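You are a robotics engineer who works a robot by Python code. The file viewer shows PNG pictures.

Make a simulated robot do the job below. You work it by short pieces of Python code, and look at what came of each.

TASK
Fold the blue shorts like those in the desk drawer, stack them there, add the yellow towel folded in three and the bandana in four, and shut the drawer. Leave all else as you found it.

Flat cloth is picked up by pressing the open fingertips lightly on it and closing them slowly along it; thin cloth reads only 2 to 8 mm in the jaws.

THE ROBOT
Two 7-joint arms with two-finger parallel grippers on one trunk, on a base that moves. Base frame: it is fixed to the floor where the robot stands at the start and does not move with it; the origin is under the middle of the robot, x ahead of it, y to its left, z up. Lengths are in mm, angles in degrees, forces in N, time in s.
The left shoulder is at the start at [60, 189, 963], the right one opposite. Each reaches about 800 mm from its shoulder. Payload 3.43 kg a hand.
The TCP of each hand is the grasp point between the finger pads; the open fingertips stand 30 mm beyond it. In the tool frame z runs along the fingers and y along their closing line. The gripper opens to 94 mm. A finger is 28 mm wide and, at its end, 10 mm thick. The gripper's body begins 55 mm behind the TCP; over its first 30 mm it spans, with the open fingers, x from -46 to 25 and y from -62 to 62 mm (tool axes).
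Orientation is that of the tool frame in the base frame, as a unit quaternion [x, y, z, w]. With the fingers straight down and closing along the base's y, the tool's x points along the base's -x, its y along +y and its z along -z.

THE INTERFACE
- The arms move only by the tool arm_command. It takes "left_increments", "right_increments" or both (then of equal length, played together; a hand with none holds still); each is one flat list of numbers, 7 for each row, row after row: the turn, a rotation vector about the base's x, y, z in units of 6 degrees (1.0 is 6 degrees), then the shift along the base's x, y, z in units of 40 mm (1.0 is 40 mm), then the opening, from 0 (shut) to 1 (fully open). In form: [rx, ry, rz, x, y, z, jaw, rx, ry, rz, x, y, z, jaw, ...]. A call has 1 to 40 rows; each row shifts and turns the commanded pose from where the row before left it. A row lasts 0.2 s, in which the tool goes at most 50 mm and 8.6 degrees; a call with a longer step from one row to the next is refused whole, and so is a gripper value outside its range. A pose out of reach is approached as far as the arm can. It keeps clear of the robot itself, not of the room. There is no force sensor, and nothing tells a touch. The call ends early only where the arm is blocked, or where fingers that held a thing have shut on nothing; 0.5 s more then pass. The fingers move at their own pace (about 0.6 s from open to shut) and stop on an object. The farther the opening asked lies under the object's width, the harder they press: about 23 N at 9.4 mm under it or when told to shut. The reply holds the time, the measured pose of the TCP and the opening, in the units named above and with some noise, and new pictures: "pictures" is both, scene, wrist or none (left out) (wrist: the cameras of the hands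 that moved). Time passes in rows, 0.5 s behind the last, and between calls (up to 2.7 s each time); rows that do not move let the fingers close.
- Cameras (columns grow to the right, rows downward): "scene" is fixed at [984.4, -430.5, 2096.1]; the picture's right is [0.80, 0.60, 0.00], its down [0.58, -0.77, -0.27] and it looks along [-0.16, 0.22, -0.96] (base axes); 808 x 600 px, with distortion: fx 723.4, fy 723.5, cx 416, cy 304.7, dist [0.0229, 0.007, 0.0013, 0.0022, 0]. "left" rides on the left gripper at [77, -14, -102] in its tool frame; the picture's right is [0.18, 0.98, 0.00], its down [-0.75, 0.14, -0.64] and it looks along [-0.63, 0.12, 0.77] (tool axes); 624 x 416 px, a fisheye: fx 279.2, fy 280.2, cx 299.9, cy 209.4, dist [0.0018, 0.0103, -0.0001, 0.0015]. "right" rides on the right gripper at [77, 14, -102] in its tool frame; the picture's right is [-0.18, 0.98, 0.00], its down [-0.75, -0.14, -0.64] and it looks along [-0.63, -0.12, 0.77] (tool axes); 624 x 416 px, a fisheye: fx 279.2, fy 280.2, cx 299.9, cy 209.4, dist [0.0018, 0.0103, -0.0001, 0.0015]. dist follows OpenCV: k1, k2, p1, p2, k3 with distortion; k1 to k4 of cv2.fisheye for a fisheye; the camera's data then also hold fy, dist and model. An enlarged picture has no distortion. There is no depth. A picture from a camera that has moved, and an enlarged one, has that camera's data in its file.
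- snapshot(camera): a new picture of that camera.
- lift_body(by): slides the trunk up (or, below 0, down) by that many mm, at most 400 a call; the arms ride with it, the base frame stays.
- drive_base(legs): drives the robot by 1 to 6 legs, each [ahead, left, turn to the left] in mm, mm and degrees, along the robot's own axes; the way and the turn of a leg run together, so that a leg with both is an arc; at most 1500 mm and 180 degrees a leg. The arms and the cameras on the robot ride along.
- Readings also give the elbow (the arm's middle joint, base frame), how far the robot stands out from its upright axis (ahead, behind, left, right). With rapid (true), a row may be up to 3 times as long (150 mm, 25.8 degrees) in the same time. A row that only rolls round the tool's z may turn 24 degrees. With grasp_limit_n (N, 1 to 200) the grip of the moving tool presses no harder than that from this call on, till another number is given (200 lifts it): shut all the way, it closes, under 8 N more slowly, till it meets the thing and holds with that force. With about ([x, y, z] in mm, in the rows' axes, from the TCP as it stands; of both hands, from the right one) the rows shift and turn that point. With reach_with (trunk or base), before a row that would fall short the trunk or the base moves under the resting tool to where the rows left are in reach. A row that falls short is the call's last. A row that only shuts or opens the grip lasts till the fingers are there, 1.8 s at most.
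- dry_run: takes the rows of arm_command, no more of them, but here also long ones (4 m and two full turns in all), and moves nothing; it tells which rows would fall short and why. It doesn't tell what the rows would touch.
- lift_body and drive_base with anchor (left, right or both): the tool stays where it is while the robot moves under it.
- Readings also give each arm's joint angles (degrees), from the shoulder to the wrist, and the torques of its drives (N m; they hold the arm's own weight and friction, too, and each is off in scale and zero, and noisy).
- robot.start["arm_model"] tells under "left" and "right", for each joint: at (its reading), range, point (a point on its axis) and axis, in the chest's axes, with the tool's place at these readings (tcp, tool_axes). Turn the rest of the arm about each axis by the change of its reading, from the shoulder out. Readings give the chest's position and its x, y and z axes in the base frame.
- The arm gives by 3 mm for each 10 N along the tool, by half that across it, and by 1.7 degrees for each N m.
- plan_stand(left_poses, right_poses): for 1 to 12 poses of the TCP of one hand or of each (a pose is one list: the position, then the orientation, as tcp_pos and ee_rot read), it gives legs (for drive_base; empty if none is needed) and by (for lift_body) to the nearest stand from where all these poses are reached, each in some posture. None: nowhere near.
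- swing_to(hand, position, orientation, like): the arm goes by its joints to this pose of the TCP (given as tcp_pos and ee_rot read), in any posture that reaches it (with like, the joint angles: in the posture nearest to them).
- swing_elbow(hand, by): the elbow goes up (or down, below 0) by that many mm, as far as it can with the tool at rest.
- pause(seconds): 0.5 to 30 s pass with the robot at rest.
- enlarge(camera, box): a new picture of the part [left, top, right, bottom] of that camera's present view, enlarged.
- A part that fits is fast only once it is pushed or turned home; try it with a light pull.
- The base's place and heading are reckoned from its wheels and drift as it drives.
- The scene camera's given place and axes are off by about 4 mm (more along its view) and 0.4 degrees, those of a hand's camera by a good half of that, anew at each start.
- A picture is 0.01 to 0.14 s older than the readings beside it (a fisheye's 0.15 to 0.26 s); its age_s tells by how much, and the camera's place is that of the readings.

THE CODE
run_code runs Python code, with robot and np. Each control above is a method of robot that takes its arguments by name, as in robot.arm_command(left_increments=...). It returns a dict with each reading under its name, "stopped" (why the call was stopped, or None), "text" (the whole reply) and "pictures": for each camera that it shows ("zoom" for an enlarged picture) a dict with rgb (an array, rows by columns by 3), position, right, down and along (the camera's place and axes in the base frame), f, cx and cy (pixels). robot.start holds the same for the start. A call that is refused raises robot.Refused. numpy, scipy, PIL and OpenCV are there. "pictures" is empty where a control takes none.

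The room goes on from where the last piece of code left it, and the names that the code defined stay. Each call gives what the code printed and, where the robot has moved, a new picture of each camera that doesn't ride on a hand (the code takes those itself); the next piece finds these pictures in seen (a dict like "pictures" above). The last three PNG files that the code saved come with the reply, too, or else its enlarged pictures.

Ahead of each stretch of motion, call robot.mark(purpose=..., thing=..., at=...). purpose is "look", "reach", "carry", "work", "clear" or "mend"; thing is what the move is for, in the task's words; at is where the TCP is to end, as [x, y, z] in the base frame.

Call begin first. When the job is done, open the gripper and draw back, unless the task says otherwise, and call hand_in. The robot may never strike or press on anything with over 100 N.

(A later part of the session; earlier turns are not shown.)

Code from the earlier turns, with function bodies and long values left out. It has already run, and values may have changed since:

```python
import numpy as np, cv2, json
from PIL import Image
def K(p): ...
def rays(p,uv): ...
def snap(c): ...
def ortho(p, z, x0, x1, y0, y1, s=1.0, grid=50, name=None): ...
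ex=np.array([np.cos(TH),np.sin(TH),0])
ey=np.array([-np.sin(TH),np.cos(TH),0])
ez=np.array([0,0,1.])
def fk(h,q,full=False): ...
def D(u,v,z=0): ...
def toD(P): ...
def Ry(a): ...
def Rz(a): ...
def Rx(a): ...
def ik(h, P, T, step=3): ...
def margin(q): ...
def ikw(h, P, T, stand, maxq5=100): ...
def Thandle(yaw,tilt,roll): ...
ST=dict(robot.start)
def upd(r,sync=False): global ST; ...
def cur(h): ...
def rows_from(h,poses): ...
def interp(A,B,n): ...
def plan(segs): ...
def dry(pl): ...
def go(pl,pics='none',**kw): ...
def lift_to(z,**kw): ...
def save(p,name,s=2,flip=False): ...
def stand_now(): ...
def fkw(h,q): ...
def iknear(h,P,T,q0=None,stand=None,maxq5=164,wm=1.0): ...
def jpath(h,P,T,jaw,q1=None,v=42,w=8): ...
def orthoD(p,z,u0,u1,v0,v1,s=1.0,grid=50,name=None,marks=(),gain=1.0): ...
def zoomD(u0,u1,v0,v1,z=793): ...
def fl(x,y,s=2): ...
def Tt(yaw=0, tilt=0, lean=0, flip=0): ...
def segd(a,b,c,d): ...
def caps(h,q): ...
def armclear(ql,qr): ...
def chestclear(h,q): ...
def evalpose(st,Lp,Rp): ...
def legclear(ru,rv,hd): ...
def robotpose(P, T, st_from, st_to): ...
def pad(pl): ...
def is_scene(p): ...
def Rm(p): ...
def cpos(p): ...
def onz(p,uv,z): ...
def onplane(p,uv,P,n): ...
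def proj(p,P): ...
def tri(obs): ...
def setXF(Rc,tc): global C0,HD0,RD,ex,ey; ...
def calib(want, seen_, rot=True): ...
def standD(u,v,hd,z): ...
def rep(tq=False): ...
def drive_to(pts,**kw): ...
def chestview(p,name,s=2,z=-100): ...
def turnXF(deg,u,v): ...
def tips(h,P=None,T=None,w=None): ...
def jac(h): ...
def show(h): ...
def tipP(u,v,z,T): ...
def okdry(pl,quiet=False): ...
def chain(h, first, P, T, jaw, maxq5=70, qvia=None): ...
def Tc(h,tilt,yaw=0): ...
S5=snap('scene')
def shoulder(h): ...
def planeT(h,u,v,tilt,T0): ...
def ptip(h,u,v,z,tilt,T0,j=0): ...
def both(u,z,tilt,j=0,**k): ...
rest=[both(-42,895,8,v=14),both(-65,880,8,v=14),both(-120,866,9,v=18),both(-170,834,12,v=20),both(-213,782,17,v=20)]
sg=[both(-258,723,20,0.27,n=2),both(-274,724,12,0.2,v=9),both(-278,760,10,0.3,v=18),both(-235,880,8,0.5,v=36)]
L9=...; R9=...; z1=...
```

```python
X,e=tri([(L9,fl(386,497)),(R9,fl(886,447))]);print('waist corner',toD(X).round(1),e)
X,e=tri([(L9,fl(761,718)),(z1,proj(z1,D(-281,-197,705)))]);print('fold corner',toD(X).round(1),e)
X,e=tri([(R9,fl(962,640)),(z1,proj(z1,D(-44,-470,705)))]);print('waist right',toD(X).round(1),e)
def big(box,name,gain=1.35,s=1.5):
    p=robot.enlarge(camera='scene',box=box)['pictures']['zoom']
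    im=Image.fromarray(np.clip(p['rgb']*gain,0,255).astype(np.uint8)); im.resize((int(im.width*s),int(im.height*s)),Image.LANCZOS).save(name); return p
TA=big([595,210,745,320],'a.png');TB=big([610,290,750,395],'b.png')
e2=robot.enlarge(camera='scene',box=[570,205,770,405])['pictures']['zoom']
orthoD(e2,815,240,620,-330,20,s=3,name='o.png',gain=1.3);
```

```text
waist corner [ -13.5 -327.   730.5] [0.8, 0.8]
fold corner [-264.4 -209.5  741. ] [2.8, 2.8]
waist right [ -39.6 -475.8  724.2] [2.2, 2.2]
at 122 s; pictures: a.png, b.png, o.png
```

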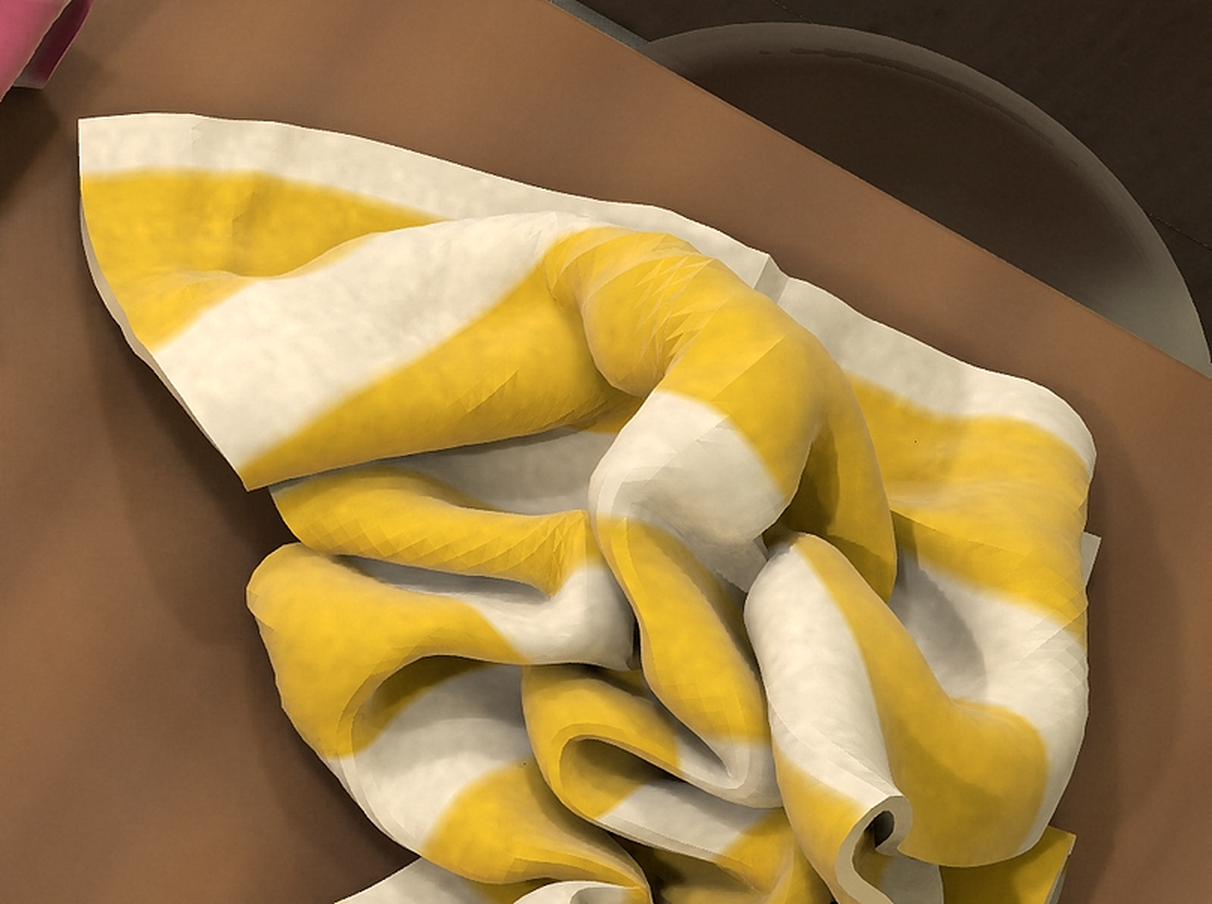

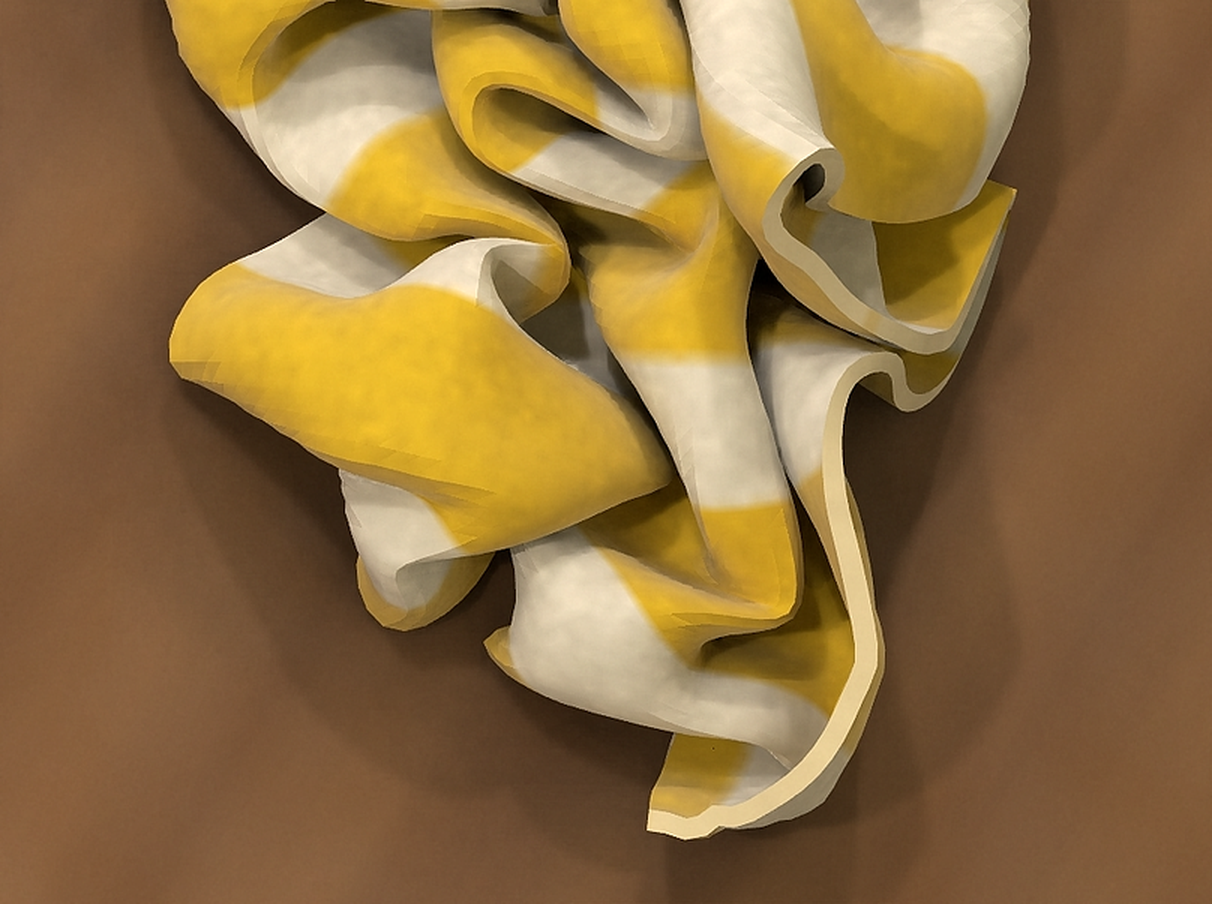

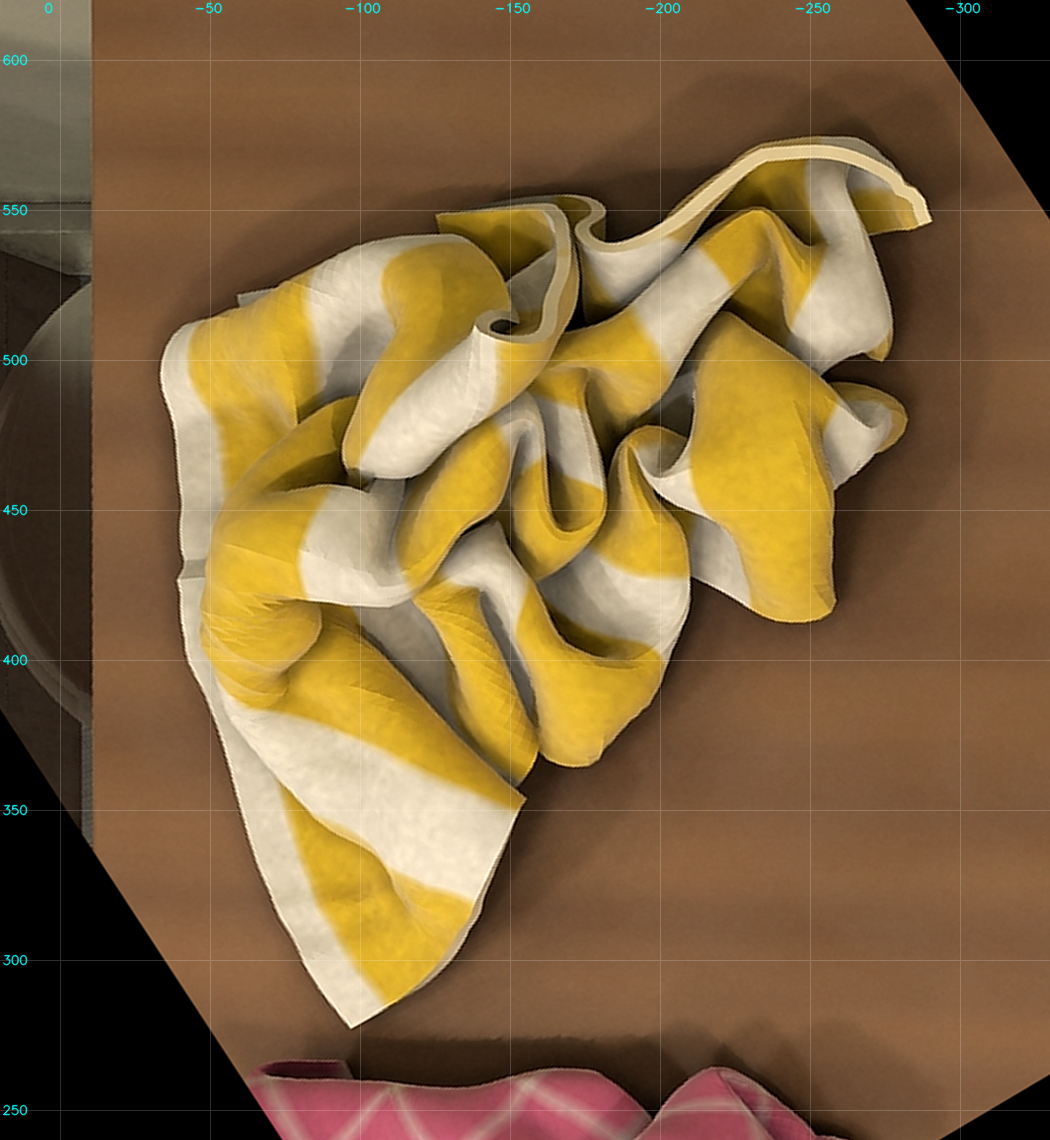

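```python
robot.mark(purpose='reach',thing='yellow towel',at=D(312,-106,832).tolist())
drive_to([(-365,-415,0)]);rep()
TA_=Tt(27,22)
P1=D(300,-112,905)
q1=ikw('left',P1,TA_,stand_now(),100);print(q1,ikw('left',D(312,-106,830),TA_,stand_now(),100))
lp=jpath('left',P1,TA_,0.46,q1); n=len(lp)
lp=[(p+ez*35*np.sin(np.pi*(k+1)/n),t,j) for k,(p,t,j) in enumerate(lp)]
print(np.array([toD(p[0]) for p in lp]).round().tolist())
print(okdry({'left':lp}))
```

```text
left uvz [20.0, -264.0, 905.5] err [0.0, 0.0, 0.0] 0.0 w 46.8 q [-6, 41, 16, 123, -1, -7, -92] 
right uvz [-14.2, -460.7, 907.3] err [0.0, 0.0, 0.0] 0.0 w 47.3 q [-27, 27, 38, 108, -9, -2, -46] 
t 124.7 base uv [-365.0, -411.0] hd -0.7 chest z 1200.4 stopped None
[  9.  73.   5.  55. -15.  28.  30.] [ 10.  88.   9.  29. -12.  34.  27.]
[[41.0, -261.0, 908.0], [62.0, -258.0, 911.0], [82.0, -253.0, 914.0], [102.0, -248.0, 917.0], [121.0, -241.0, 919.0], [140.0, -234.0, 921.0], [158.0, -226.0, 923.0], [176.0, -218.0, 923.0], [193.0, -209.0, 923.0], [209.0, -199.0, 923.0], [225.0, -188.0, 921.0], [240.0, -177.0, 919.0], [254.0, -165.0, 917.0], [267.0, -152.0, 914.0], [279.0, -139.0, 911.0], [290.0, -126.0, 908.0], [300.0, -112.0, 905.0]]
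True
at 125 s; pictures: scene
```

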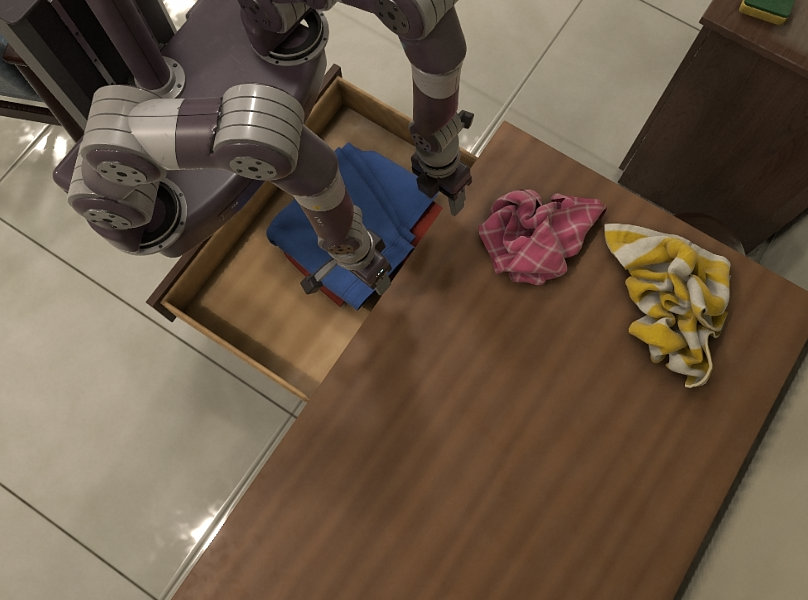

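```python
lp=[(p+ez*15*np.sin(np.pi*(k+1)/n),t,j) for k,(p,t,j) in enumerate(lp)]
go({'left':lp});rep()
LA=snap('left');save(LA,'left.png',2,True)
orthoD(LA,803,230,420,-220,0,s=4,grid=25,name='o.png',marks=[toD(t)[:2] for t in tips('left')]);
```

```text
left uvz [299.4, -111.4, 905.4] err [-0.6, 0.6, 0.4] 0.2 w 43.9 q [9, 75, -2, 60, -15, 27, 30] 
right uvz [-15.1, -460.6, 907.9] err [-0.9, 0.1, 0.6] 0.2 w 47.3 q [-27, 27, 38, 109, -9, -2, -46] 
t 128.7 base uv [-365.0, -411.0] hd -0.7 chest z 1200.4 stopped None
at 129 s; pictures: scene, left.png, o.png
```

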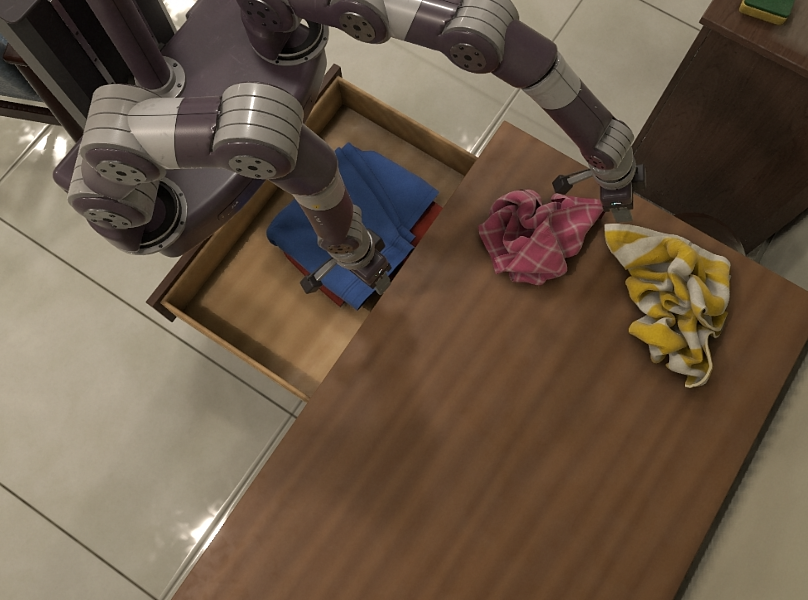

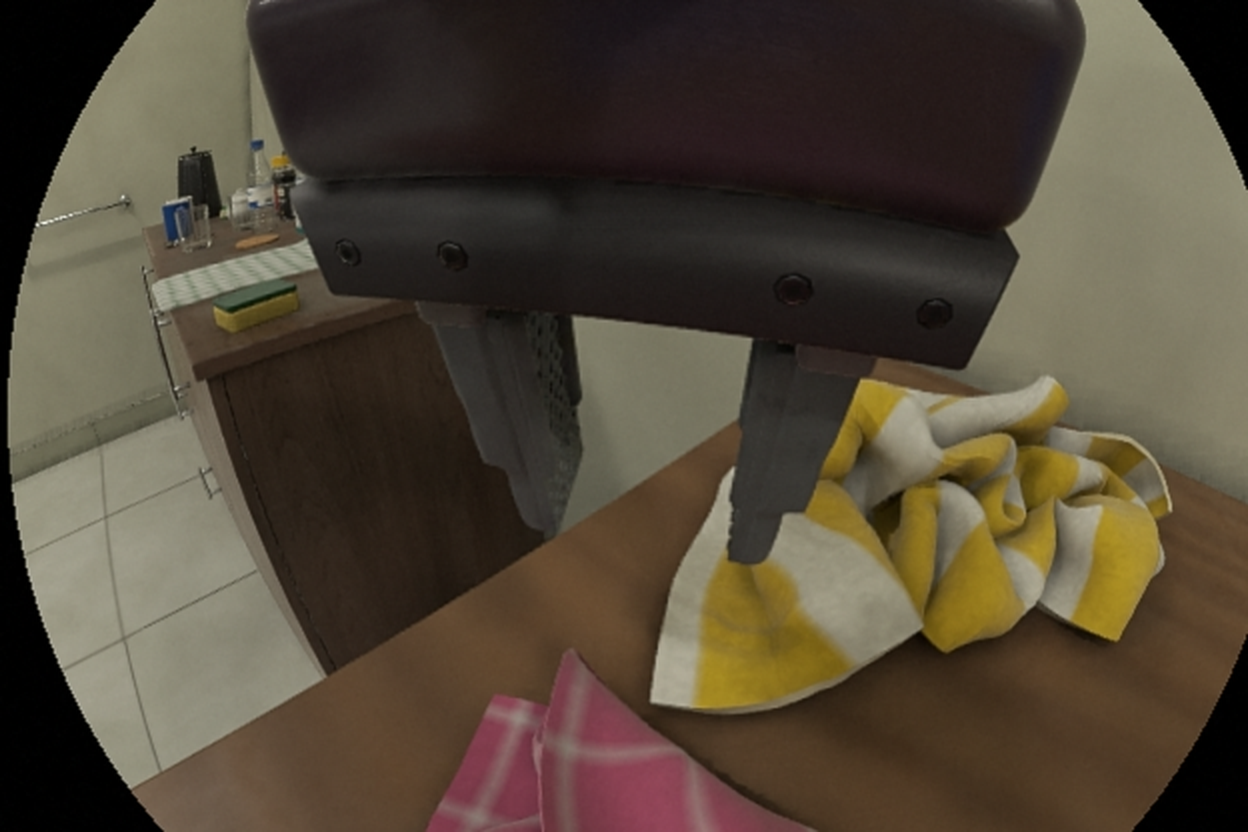

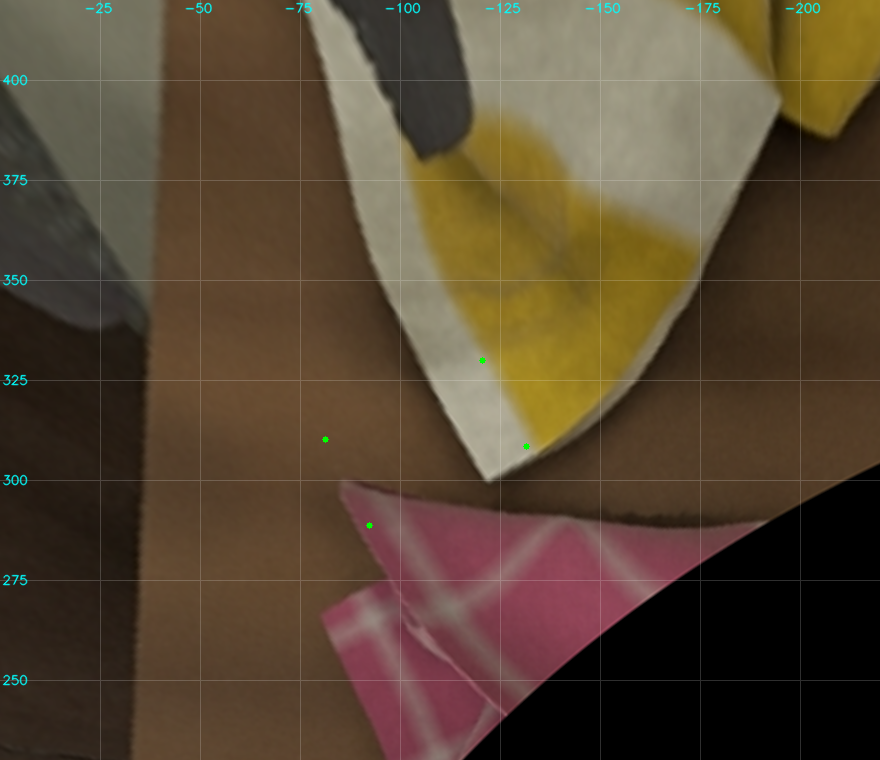

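```python
zc=robot.enlarge(camera='scene',box=[40,0,370,290])['pictures']['zoom']
CV=chestview(zc,'a.png')
z1=robot.enlarge(camera='scene',box=[545,140,685,270])['pictures']['zoom']
im=np.clip(z1['rgb']*1.3,0,255).astype(np.uint8)
for P in tips('left'): cv2.circle(im,tuple(int(round(x)) for x in proj(z1,P)),3,(0,255,0),-1)
cv2.circle(im,tuple(int(round(x)) for x in proj(z1,LA['position'])),3,(255,0,0),-1)
Image.fromarray(im).save('b.png')
print('edge',toD(onz(LA,[fl(134,790),fl(330,675),fl(545,540),fl(738,424)],798)).round().tolist(), toD(onz(S5,[(504.3,120.5),(807,292)],798)).round().tolist())
print('A',toD(onz(TA,(79/1.5,120/1.5),803)).round(),toD(onz(LA,fl(651,702),803)).round())
print('B',toD(onz(TB,(648/1.5,830/1.5),815)).round(),toD(onz(LA,fl(1171,510),815)).round())
```

```text
edge [[136.0, -26.0, 798.0], [226.0, -29.0, 798.0], [340.0, -32.0, 798.0], [500.0, -45.0, 798.0]] [[1.0, -3.0, 798.0], [656.0, -3.0, 798.0]]
A [278. -91. 803.] [ 300. -122.  803.]
B [ 547. -290.  815.] [ 584. -348.  815.]
at 129 s; pictures: a.png, b.png
```

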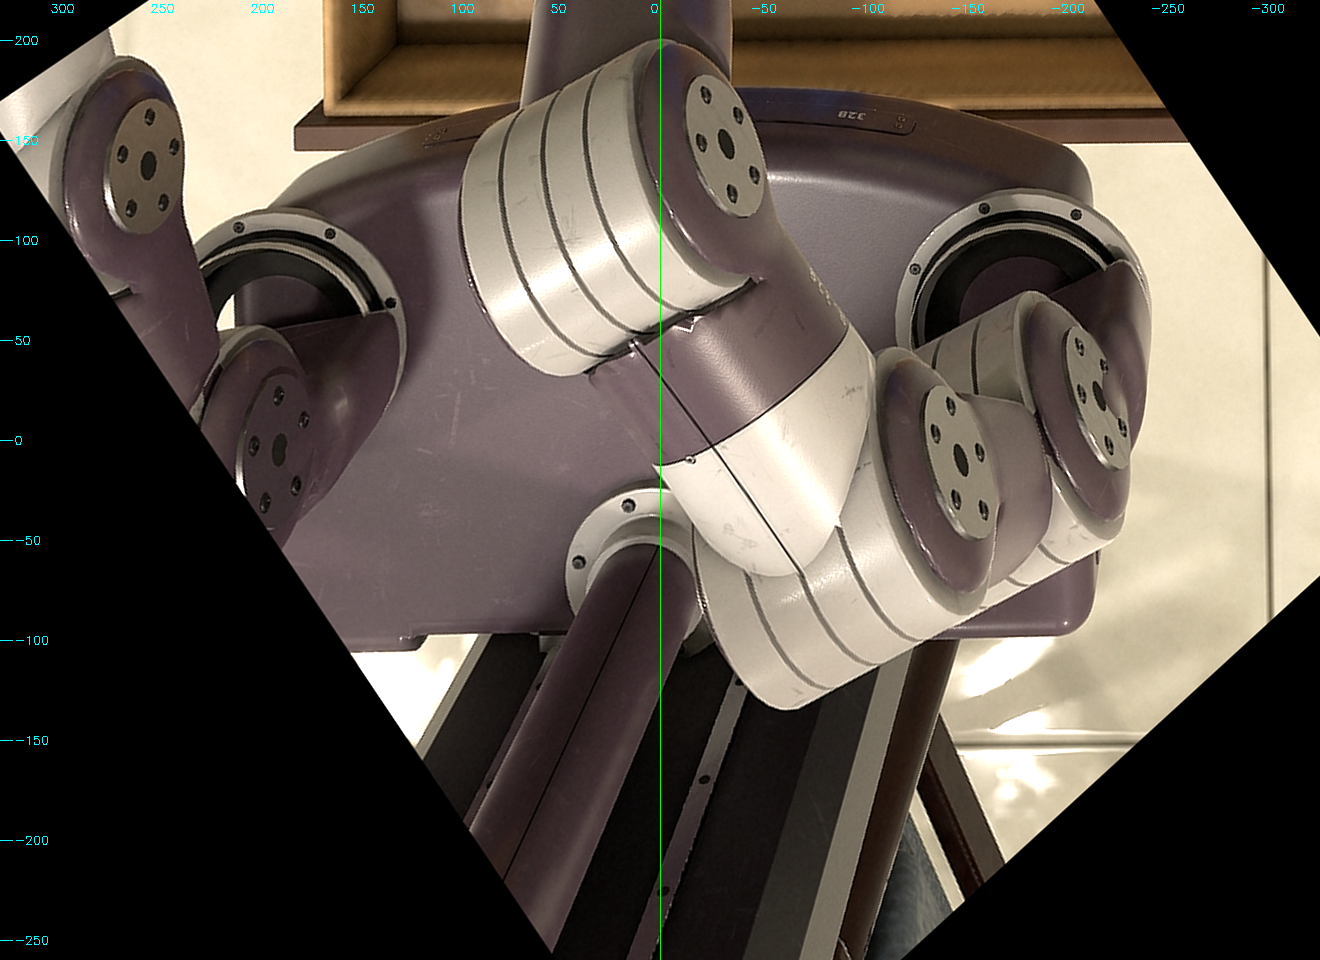

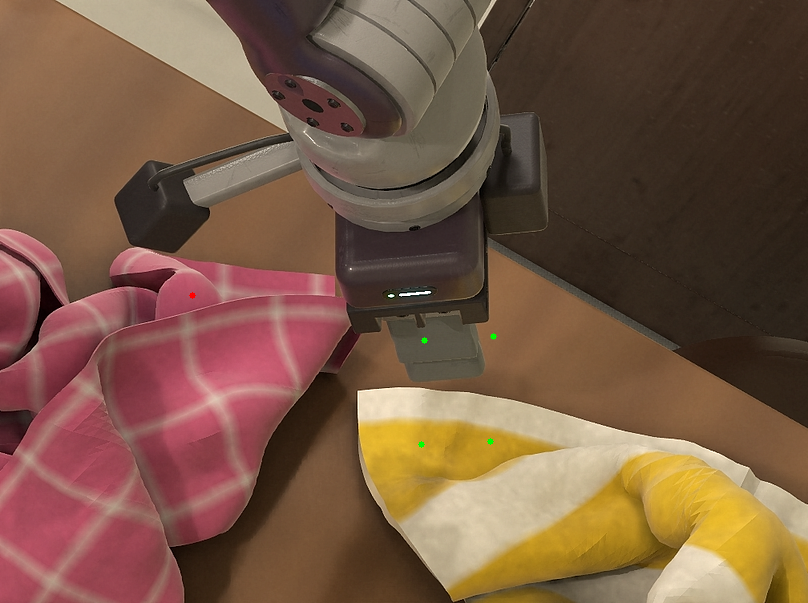

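```python
def chestcal(ref,now,s=2):
    st=stand_now(); f=lambda p: toD(np.array([st[0],st[1],0])+Rz(st[2])@np.array([220-p[1]/s,330-p[0]/s,0]))
    calib([f(p) for p in now],[f(p) for p in ref])
Acorn=onz(LA,fl(651,702),803); Edir=onz(LA,fl(665,610),803)-Acorn; Edir/=np.linalg.norm(Edir); Ndir=np.cross(Edir,ez)
chestcal([(640,493),(589,548),(343,216),(402,286),(1092,214),(1000,207)],[(628,506),(579,563),(330,233),(390,302),(1076,214),(984,208)])
print('A scene',toD(onz(TA,(79/1.5,120/1.5),803)).round(),'hand',toD(Acorn).round())
yw=np.degrees(np.arctan2(Edir@ey,Edir@ex));print(yw)
TA_=Tt(yw,25)
GA=Acorn+Edir*10+Ndir*29; GA[2]=833
sg=[dict(left=(GA+ez*22,TA_,0.45),v=20)]
print(okdry(sg+[dict(left=(GA-ez*4,TA_,0.45))]))
go(sg);rep()
LB=snap('left');save(LB,'left.png',2,True)
orthoD(LB,803,230,400,-190,-20,s=5,grid=25,name='o.png',marks=[toD(t)[:2] for t in tips('left')]);
```

```text
calib turn -1.27 res [1.6 1.6 1.3 1.  0.6 1.1]
A scene [278. -91. 803.] hand [ 288. -102.  803.]
30.605337247543442
True
left uvz [311.5, -121.6, 855.4] err [0.1, 0.2, 0.4] 0.4 w 43.9 q [5, 87, -3, 46, -22, 29, 42] 
right uvz [-19.3, -447.5, 907.9] err [-0.8, 0.1, 0.6] 0.2 w 47.3 q [-27, 27, 38, 109, -9, -2, -46] 
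t 130.1 base uv [-370.0, -406.0] hd 0.6 chest z 1200.4 stopped None
at 130 s; pictures: scene, left.png, o.png
```

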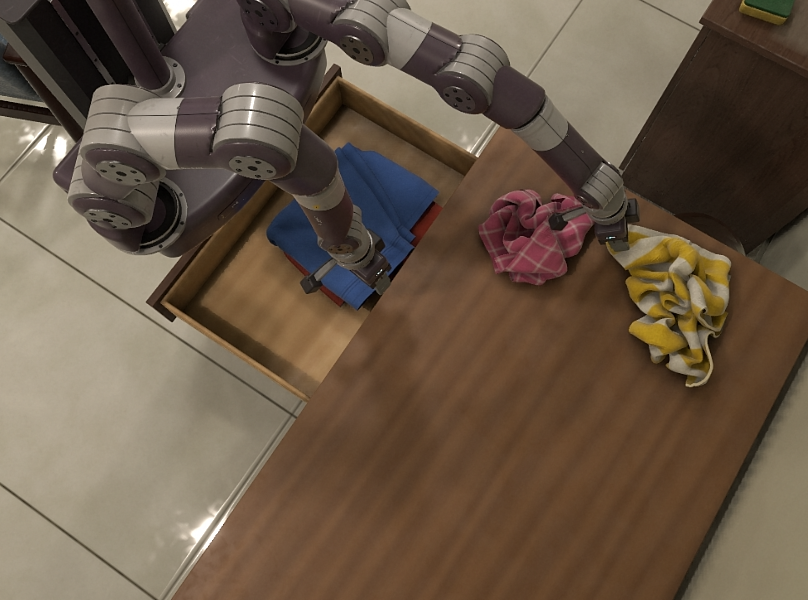

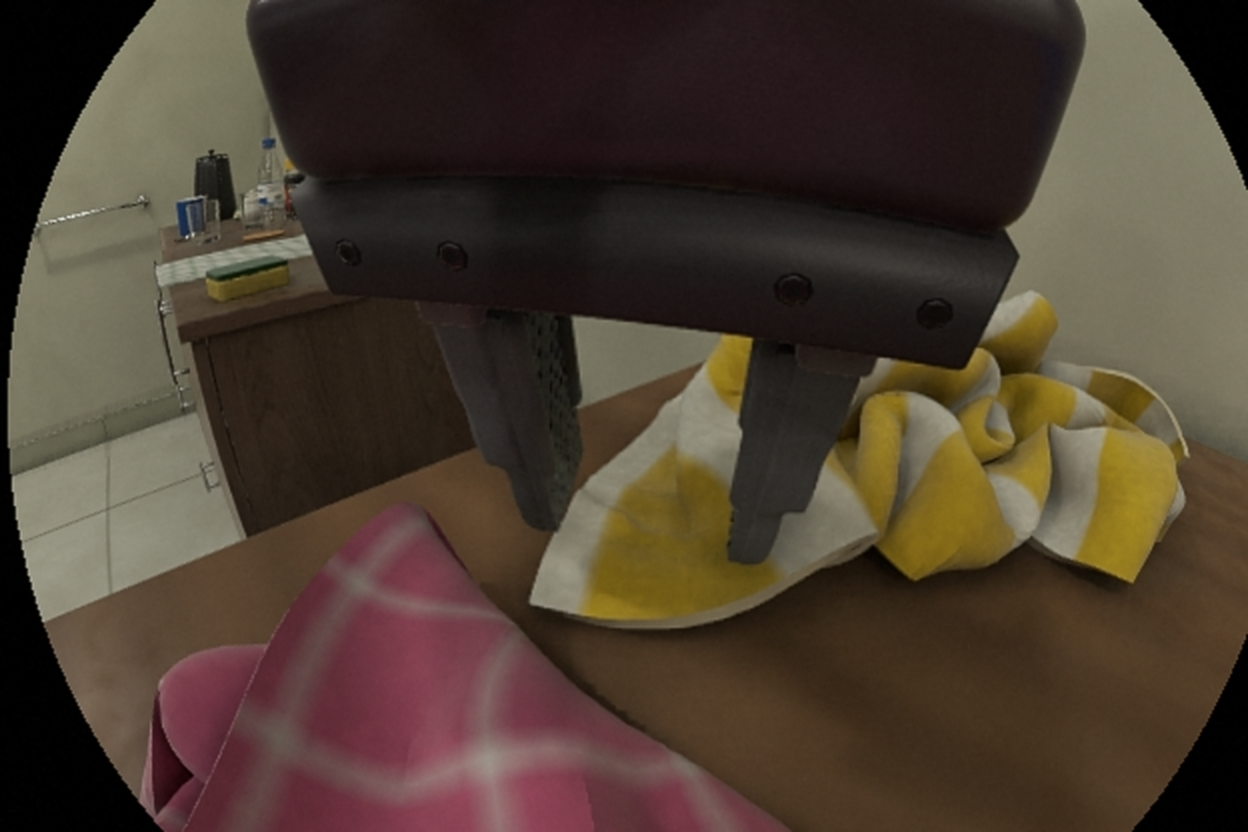

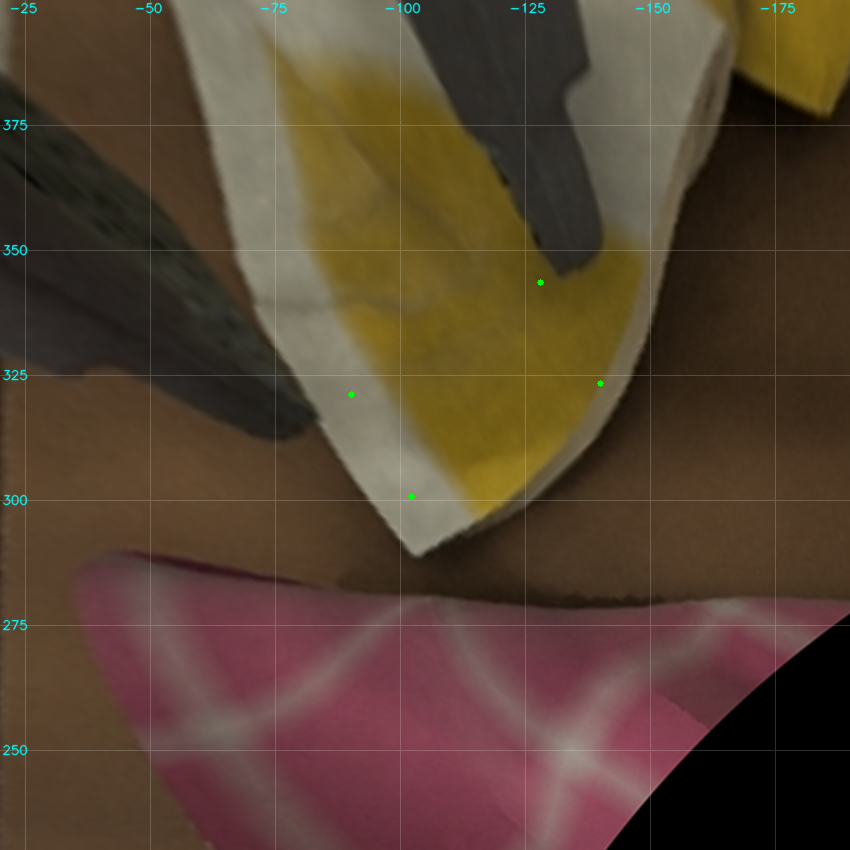

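```python
GA2=GA+Edir*4+Ndir*0.5; GA2[2]=830
go([dict(left=(GA2+ez*7,TA_,0.45),v=10),dict(left=(GA2,TA_,0.45),v=7)]);show('left')
e=ST['left_tcp_pos'][2]-830
P=GA2-ez*max(0,2.5-e)+Ndir*3
go([dict(left=(GA2-ez*max(0,2.5-e),TA_,0.45),n=1),dict(left=(P,TA_,0),n=8),dict(left=(None,None,0),n=1)] if e<2 else [dict(left=(P,TA_,0),n=8),dict(left=(None,None,0),n=1)]);rep();show('left')
LB=snap('left');save(LB,'left.png',2,True)
```

```text
left z 834.2 cmd 830.0 tq [-14.21, -6.57, -2.52, 0.12, -0.21]
left uvz [317.5, -122.1, 834.0] err [0.9, 0.7, 4.0] 0.3 w 6.2 q [5, 95, -6, 36, -20, 32, 40] 
right uvz [-19.8, -447.6, 907.9] err [-1.3, -0.0, 0.6] 0.2 w 47.3 q [-27, 27, 38, 109, -9, -2, -46] 
t 143.9 base uv [-370.0, -406.0] hd 0.6 chest z 1200.5 stopped None
   left z 834.0 cmd 830.0 tq [-13.26, -6.29, -2.6, 0.41, -0.05]
at 144 s; pictures: scene, left.png
```

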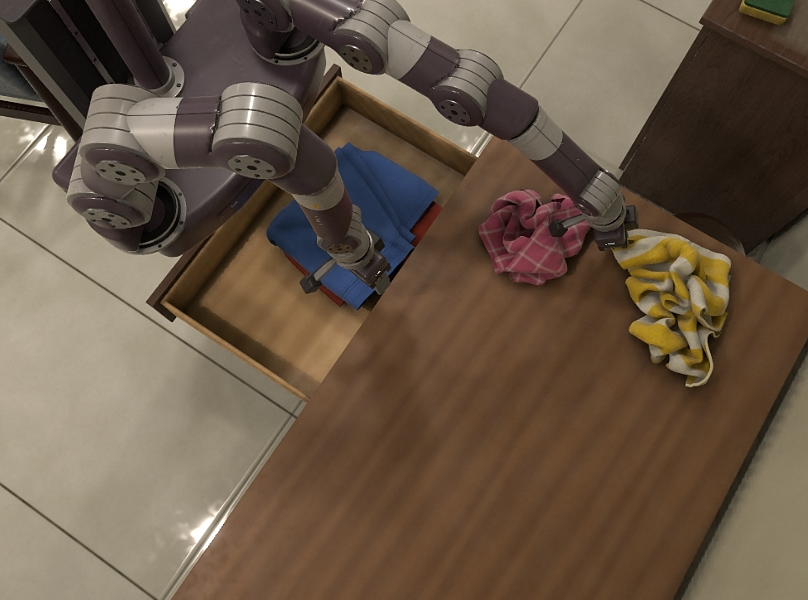

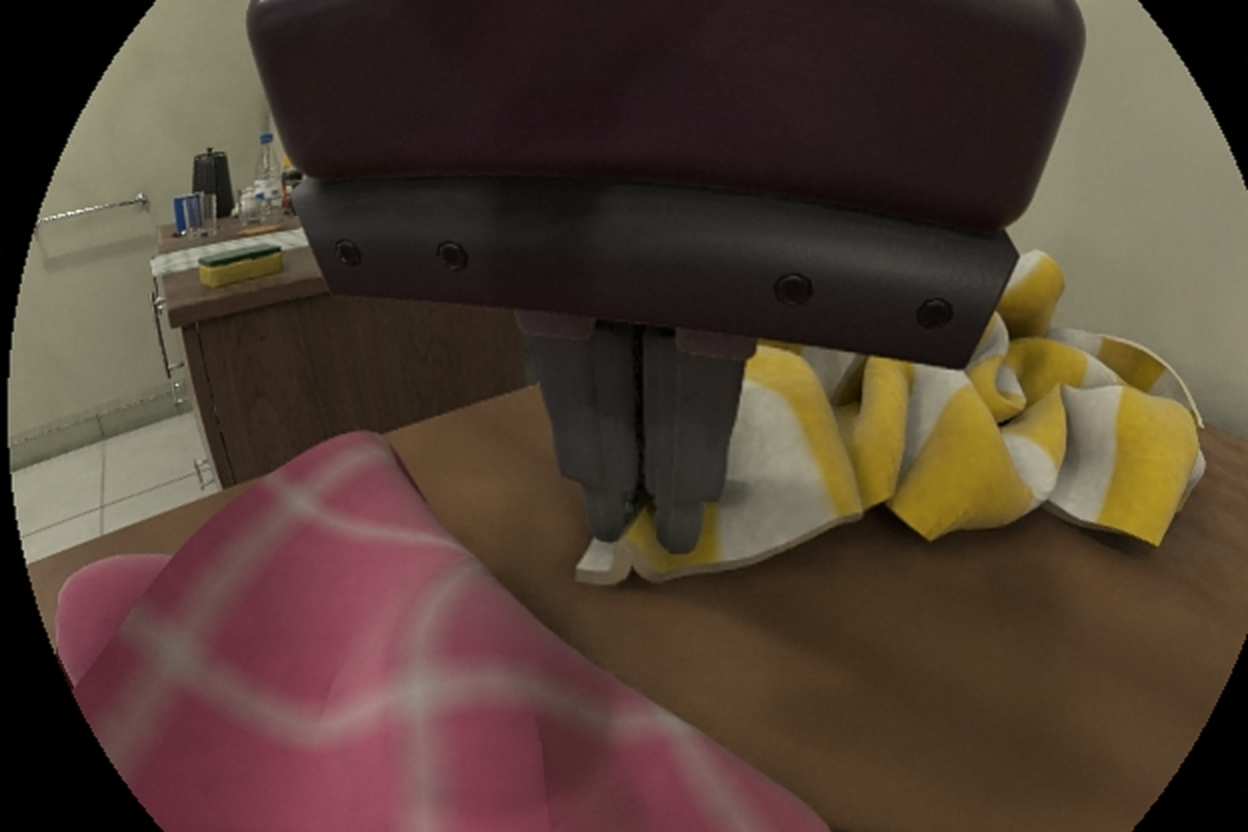

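```python
robot.mark(purpose='work',thing='yellow towel',at=D(100,-330,1440).tolist())
T1=Tt(18,33);T2=Tt(8,42)
sg=[dict(left=(D(322,-128,860),Tt(28,27),0),v=13),dict(left=(D(350,-160,940),T1,0),v=28),dict(left=(D(375,-190,1040),T2,0),v=36)]
if okdry(sg):
    go(sg);rep()
    if ST['left_grip_width']>2:
        lift_to(1400);rep()
LB=snap('left');save(LB,'left.png',2,True)
RB=snap('right');save(RB,'right.png',2,True)
```

```text
left uvz [374.4, -189.6, 1040.3] err [-0.6, 0.4, 0.3] 0.1 w 5.7 q [0, 65, -2, 59, -17, 17, 21] 
right uvz [-19.4, -447.8, 907.9] err [-0.9, -0.2, 0.6] 0.2 w 47.3 q [-27, 27, 38, 109, -9, -2, -46] 
t 146.4 base uv [-370.0, -406.0] hd 0.6 chest z 1200.1 stopped None
left uvz [375.3, -189.1, 1239.1] err [0.0, 0.0, 0.0] 0.0 w 5.7 q [0, 66, -4, 60, -17, 17, 21] 
right uvz [-18.5, -447.5, 1107.0] err [0.0, 0.0, 0.0] 0.0 w 47.3 q [-27, 27, 38, 109, -10, -2, -45] 
t 149.4 base uv [-370.0, -406.0] hd 0.6 chest z 1398.7 stopped None
at 150 s; pictures: scene, left.png, right.png
```

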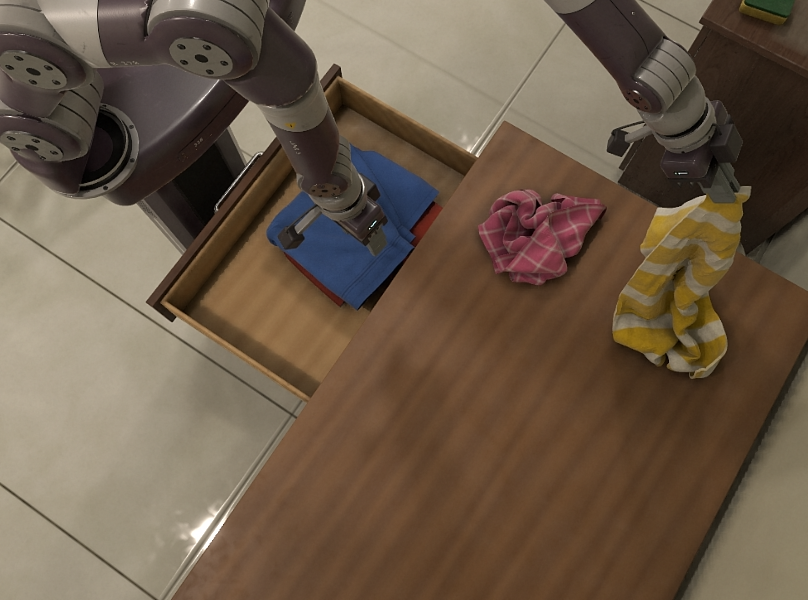

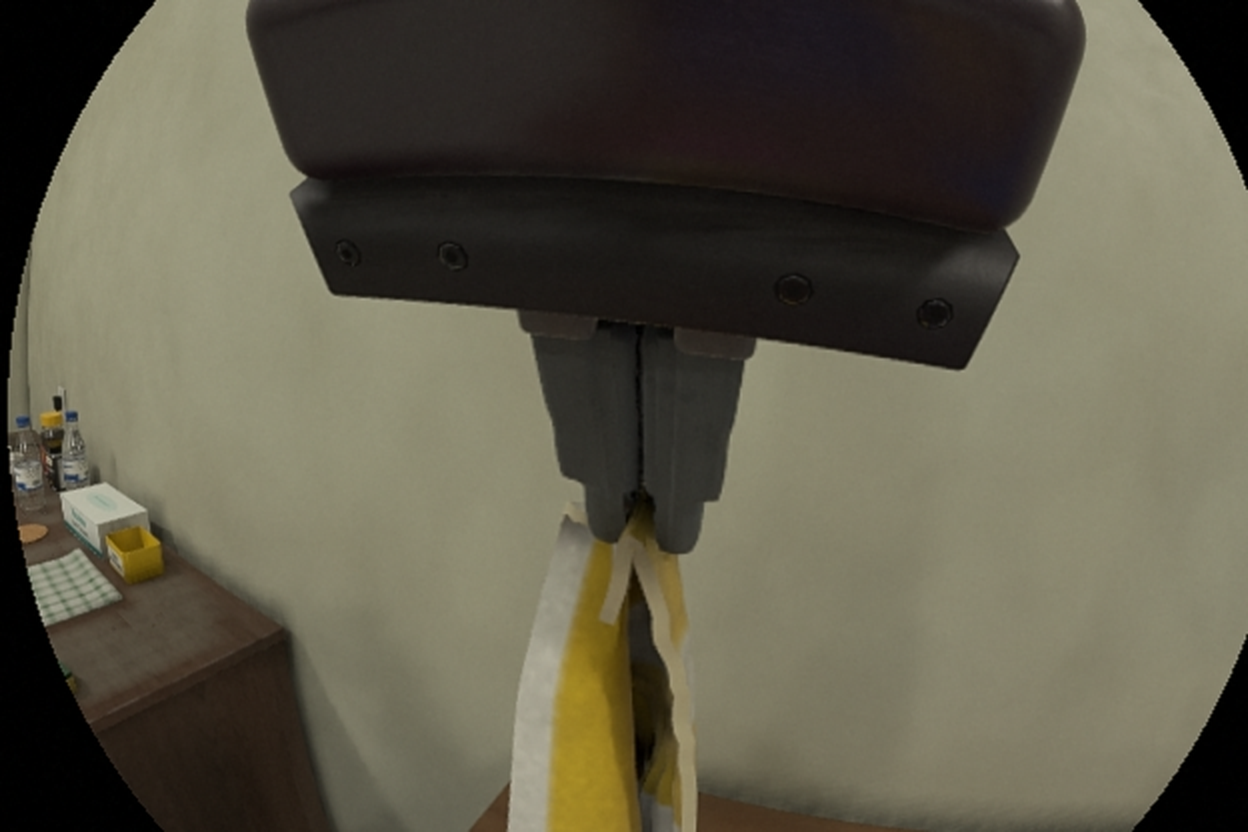

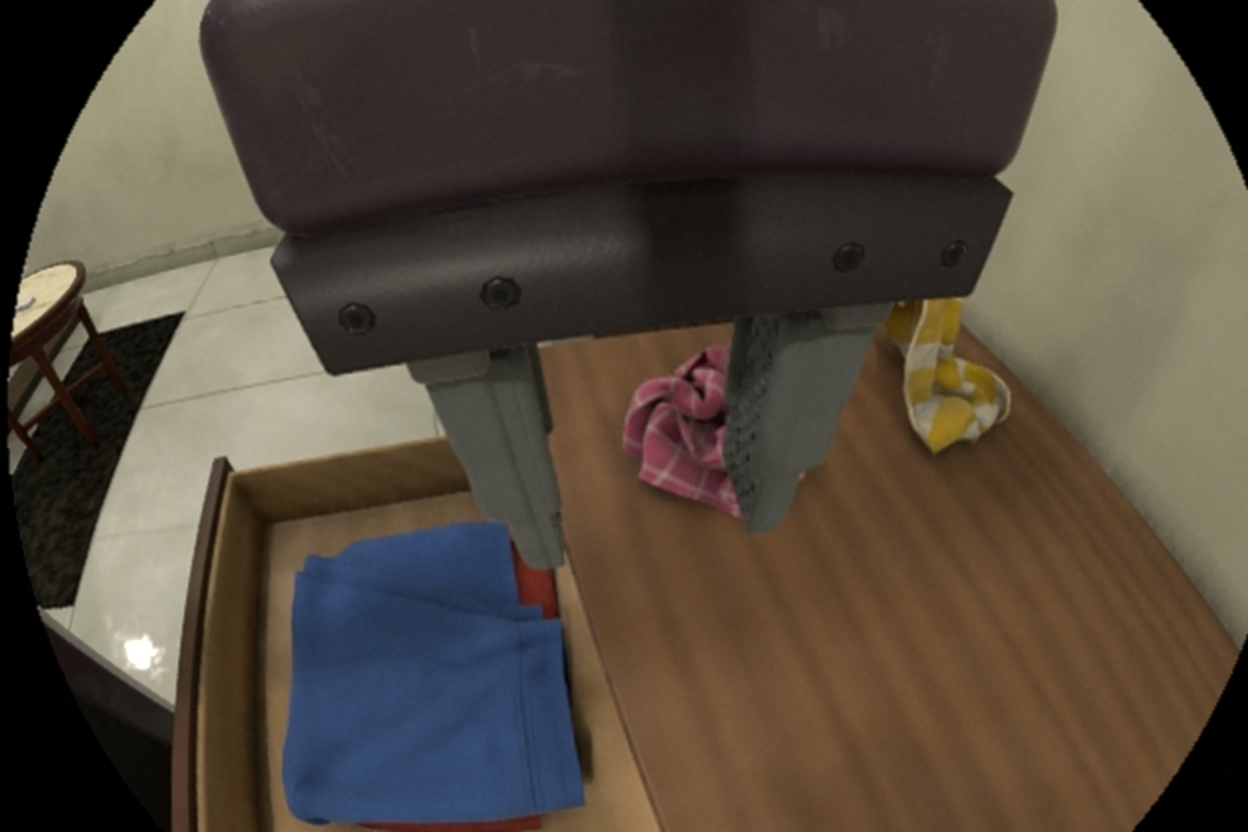

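```python
TLa=planeT('left',350,-260,46,Tt(25,0)); TLb=planeT('left',240,-360,42,Tt(50,0))
sl=[dict(left=(D(365,-215,1340),planeT('left',365,-215,46,Tt(14,0)),0),v=36),dict(left=(D(325,-280,1435),TLa,0),v=34),dict(left=(D(245,-360,1455),TLb,0),v=26)]
lp=plan(sl)['left']
TRp=Tt(45,80); PRp=D(60,-545,1150)
q1=ikw('right',PRp,TRp,stand_now(),100);print(q1,ikw('left',D(245,-360,1455),TLb,stand_now(),100))
rp=jpath('right',PRp,TRp,0.7,q1)
print(len(lp),np.array([toD(p[0]) for p in rp]).round().tolist())
pl=pad({'left':lp,'right':rp})
print(okdry(pl))
```

```text
[ 23.  39.  62.  88. -66. -84.  -8.] [-15.  16.  21.  71.   0.  30.  64.]
12 [[3.0, -455.0, 1100.0], [21.0, -463.0, 1095.0], [38.0, -470.0, 1091.0], [51.0, -477.0, 1089.0], [62.0, -484.0, 1089.0], [70.0, -491.0, 1091.0], [76.0, -498.0, 1094.0], [79.0, -504.0, 1099.0], [79.0, -511.0, 1106.0], [78.0, -519.0, 1114.0], [74.0, -527.0, 1125.0], [68.0, -535.0, 1137.0], [60.0, -545.0, 1150.0]]
True
at 153 s; pictures: scene
```

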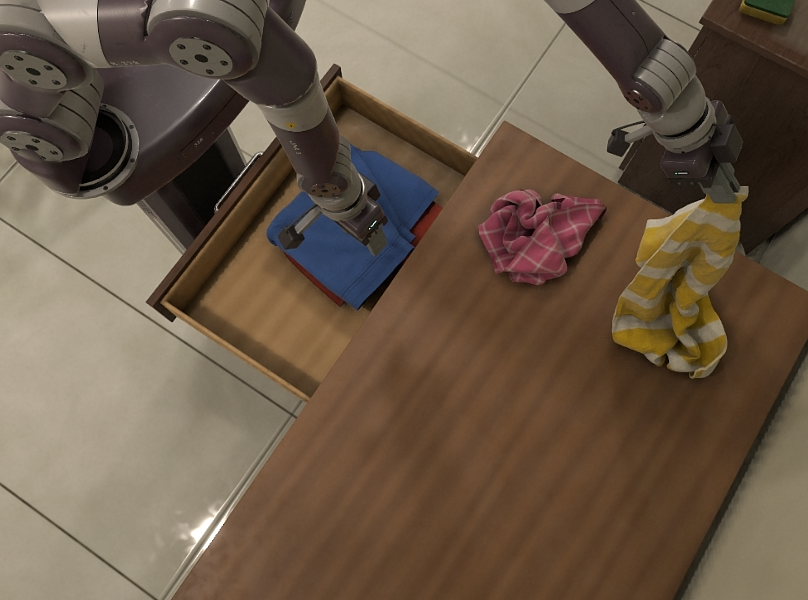

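```python
go(pl);upd(robot.pause(seconds=1.5));rep()
RB=snap('right');save(RB,'right.png',2,True)
LB=snap('left');save(LB,'left.png',2,True)
z1=robot.enlarge(camera='scene',box=[430,60,770,400])['pictures']['zoom'];save(z1,'a.png',1.4)
```

```text
left uvz [244.2, -359.9, 1456.1] err [-0.8, 0.1, 1.1] 0.3 w 5.7 q [-14, 28, -5, 87, 1, 28, 63] 
right uvz [59.5, -545.3, 1149.9] err [-0.5, -0.3, -0.1] 0.1 w 66.3 q [23, 48, 46, 100, -65, -86, -13] 
t 159.3 base uv [-370.0, -406.0] hd 0.6 chest z 1398.9 stopped None
at 160 s; pictures: scene, right.png, left.png, a.png
```

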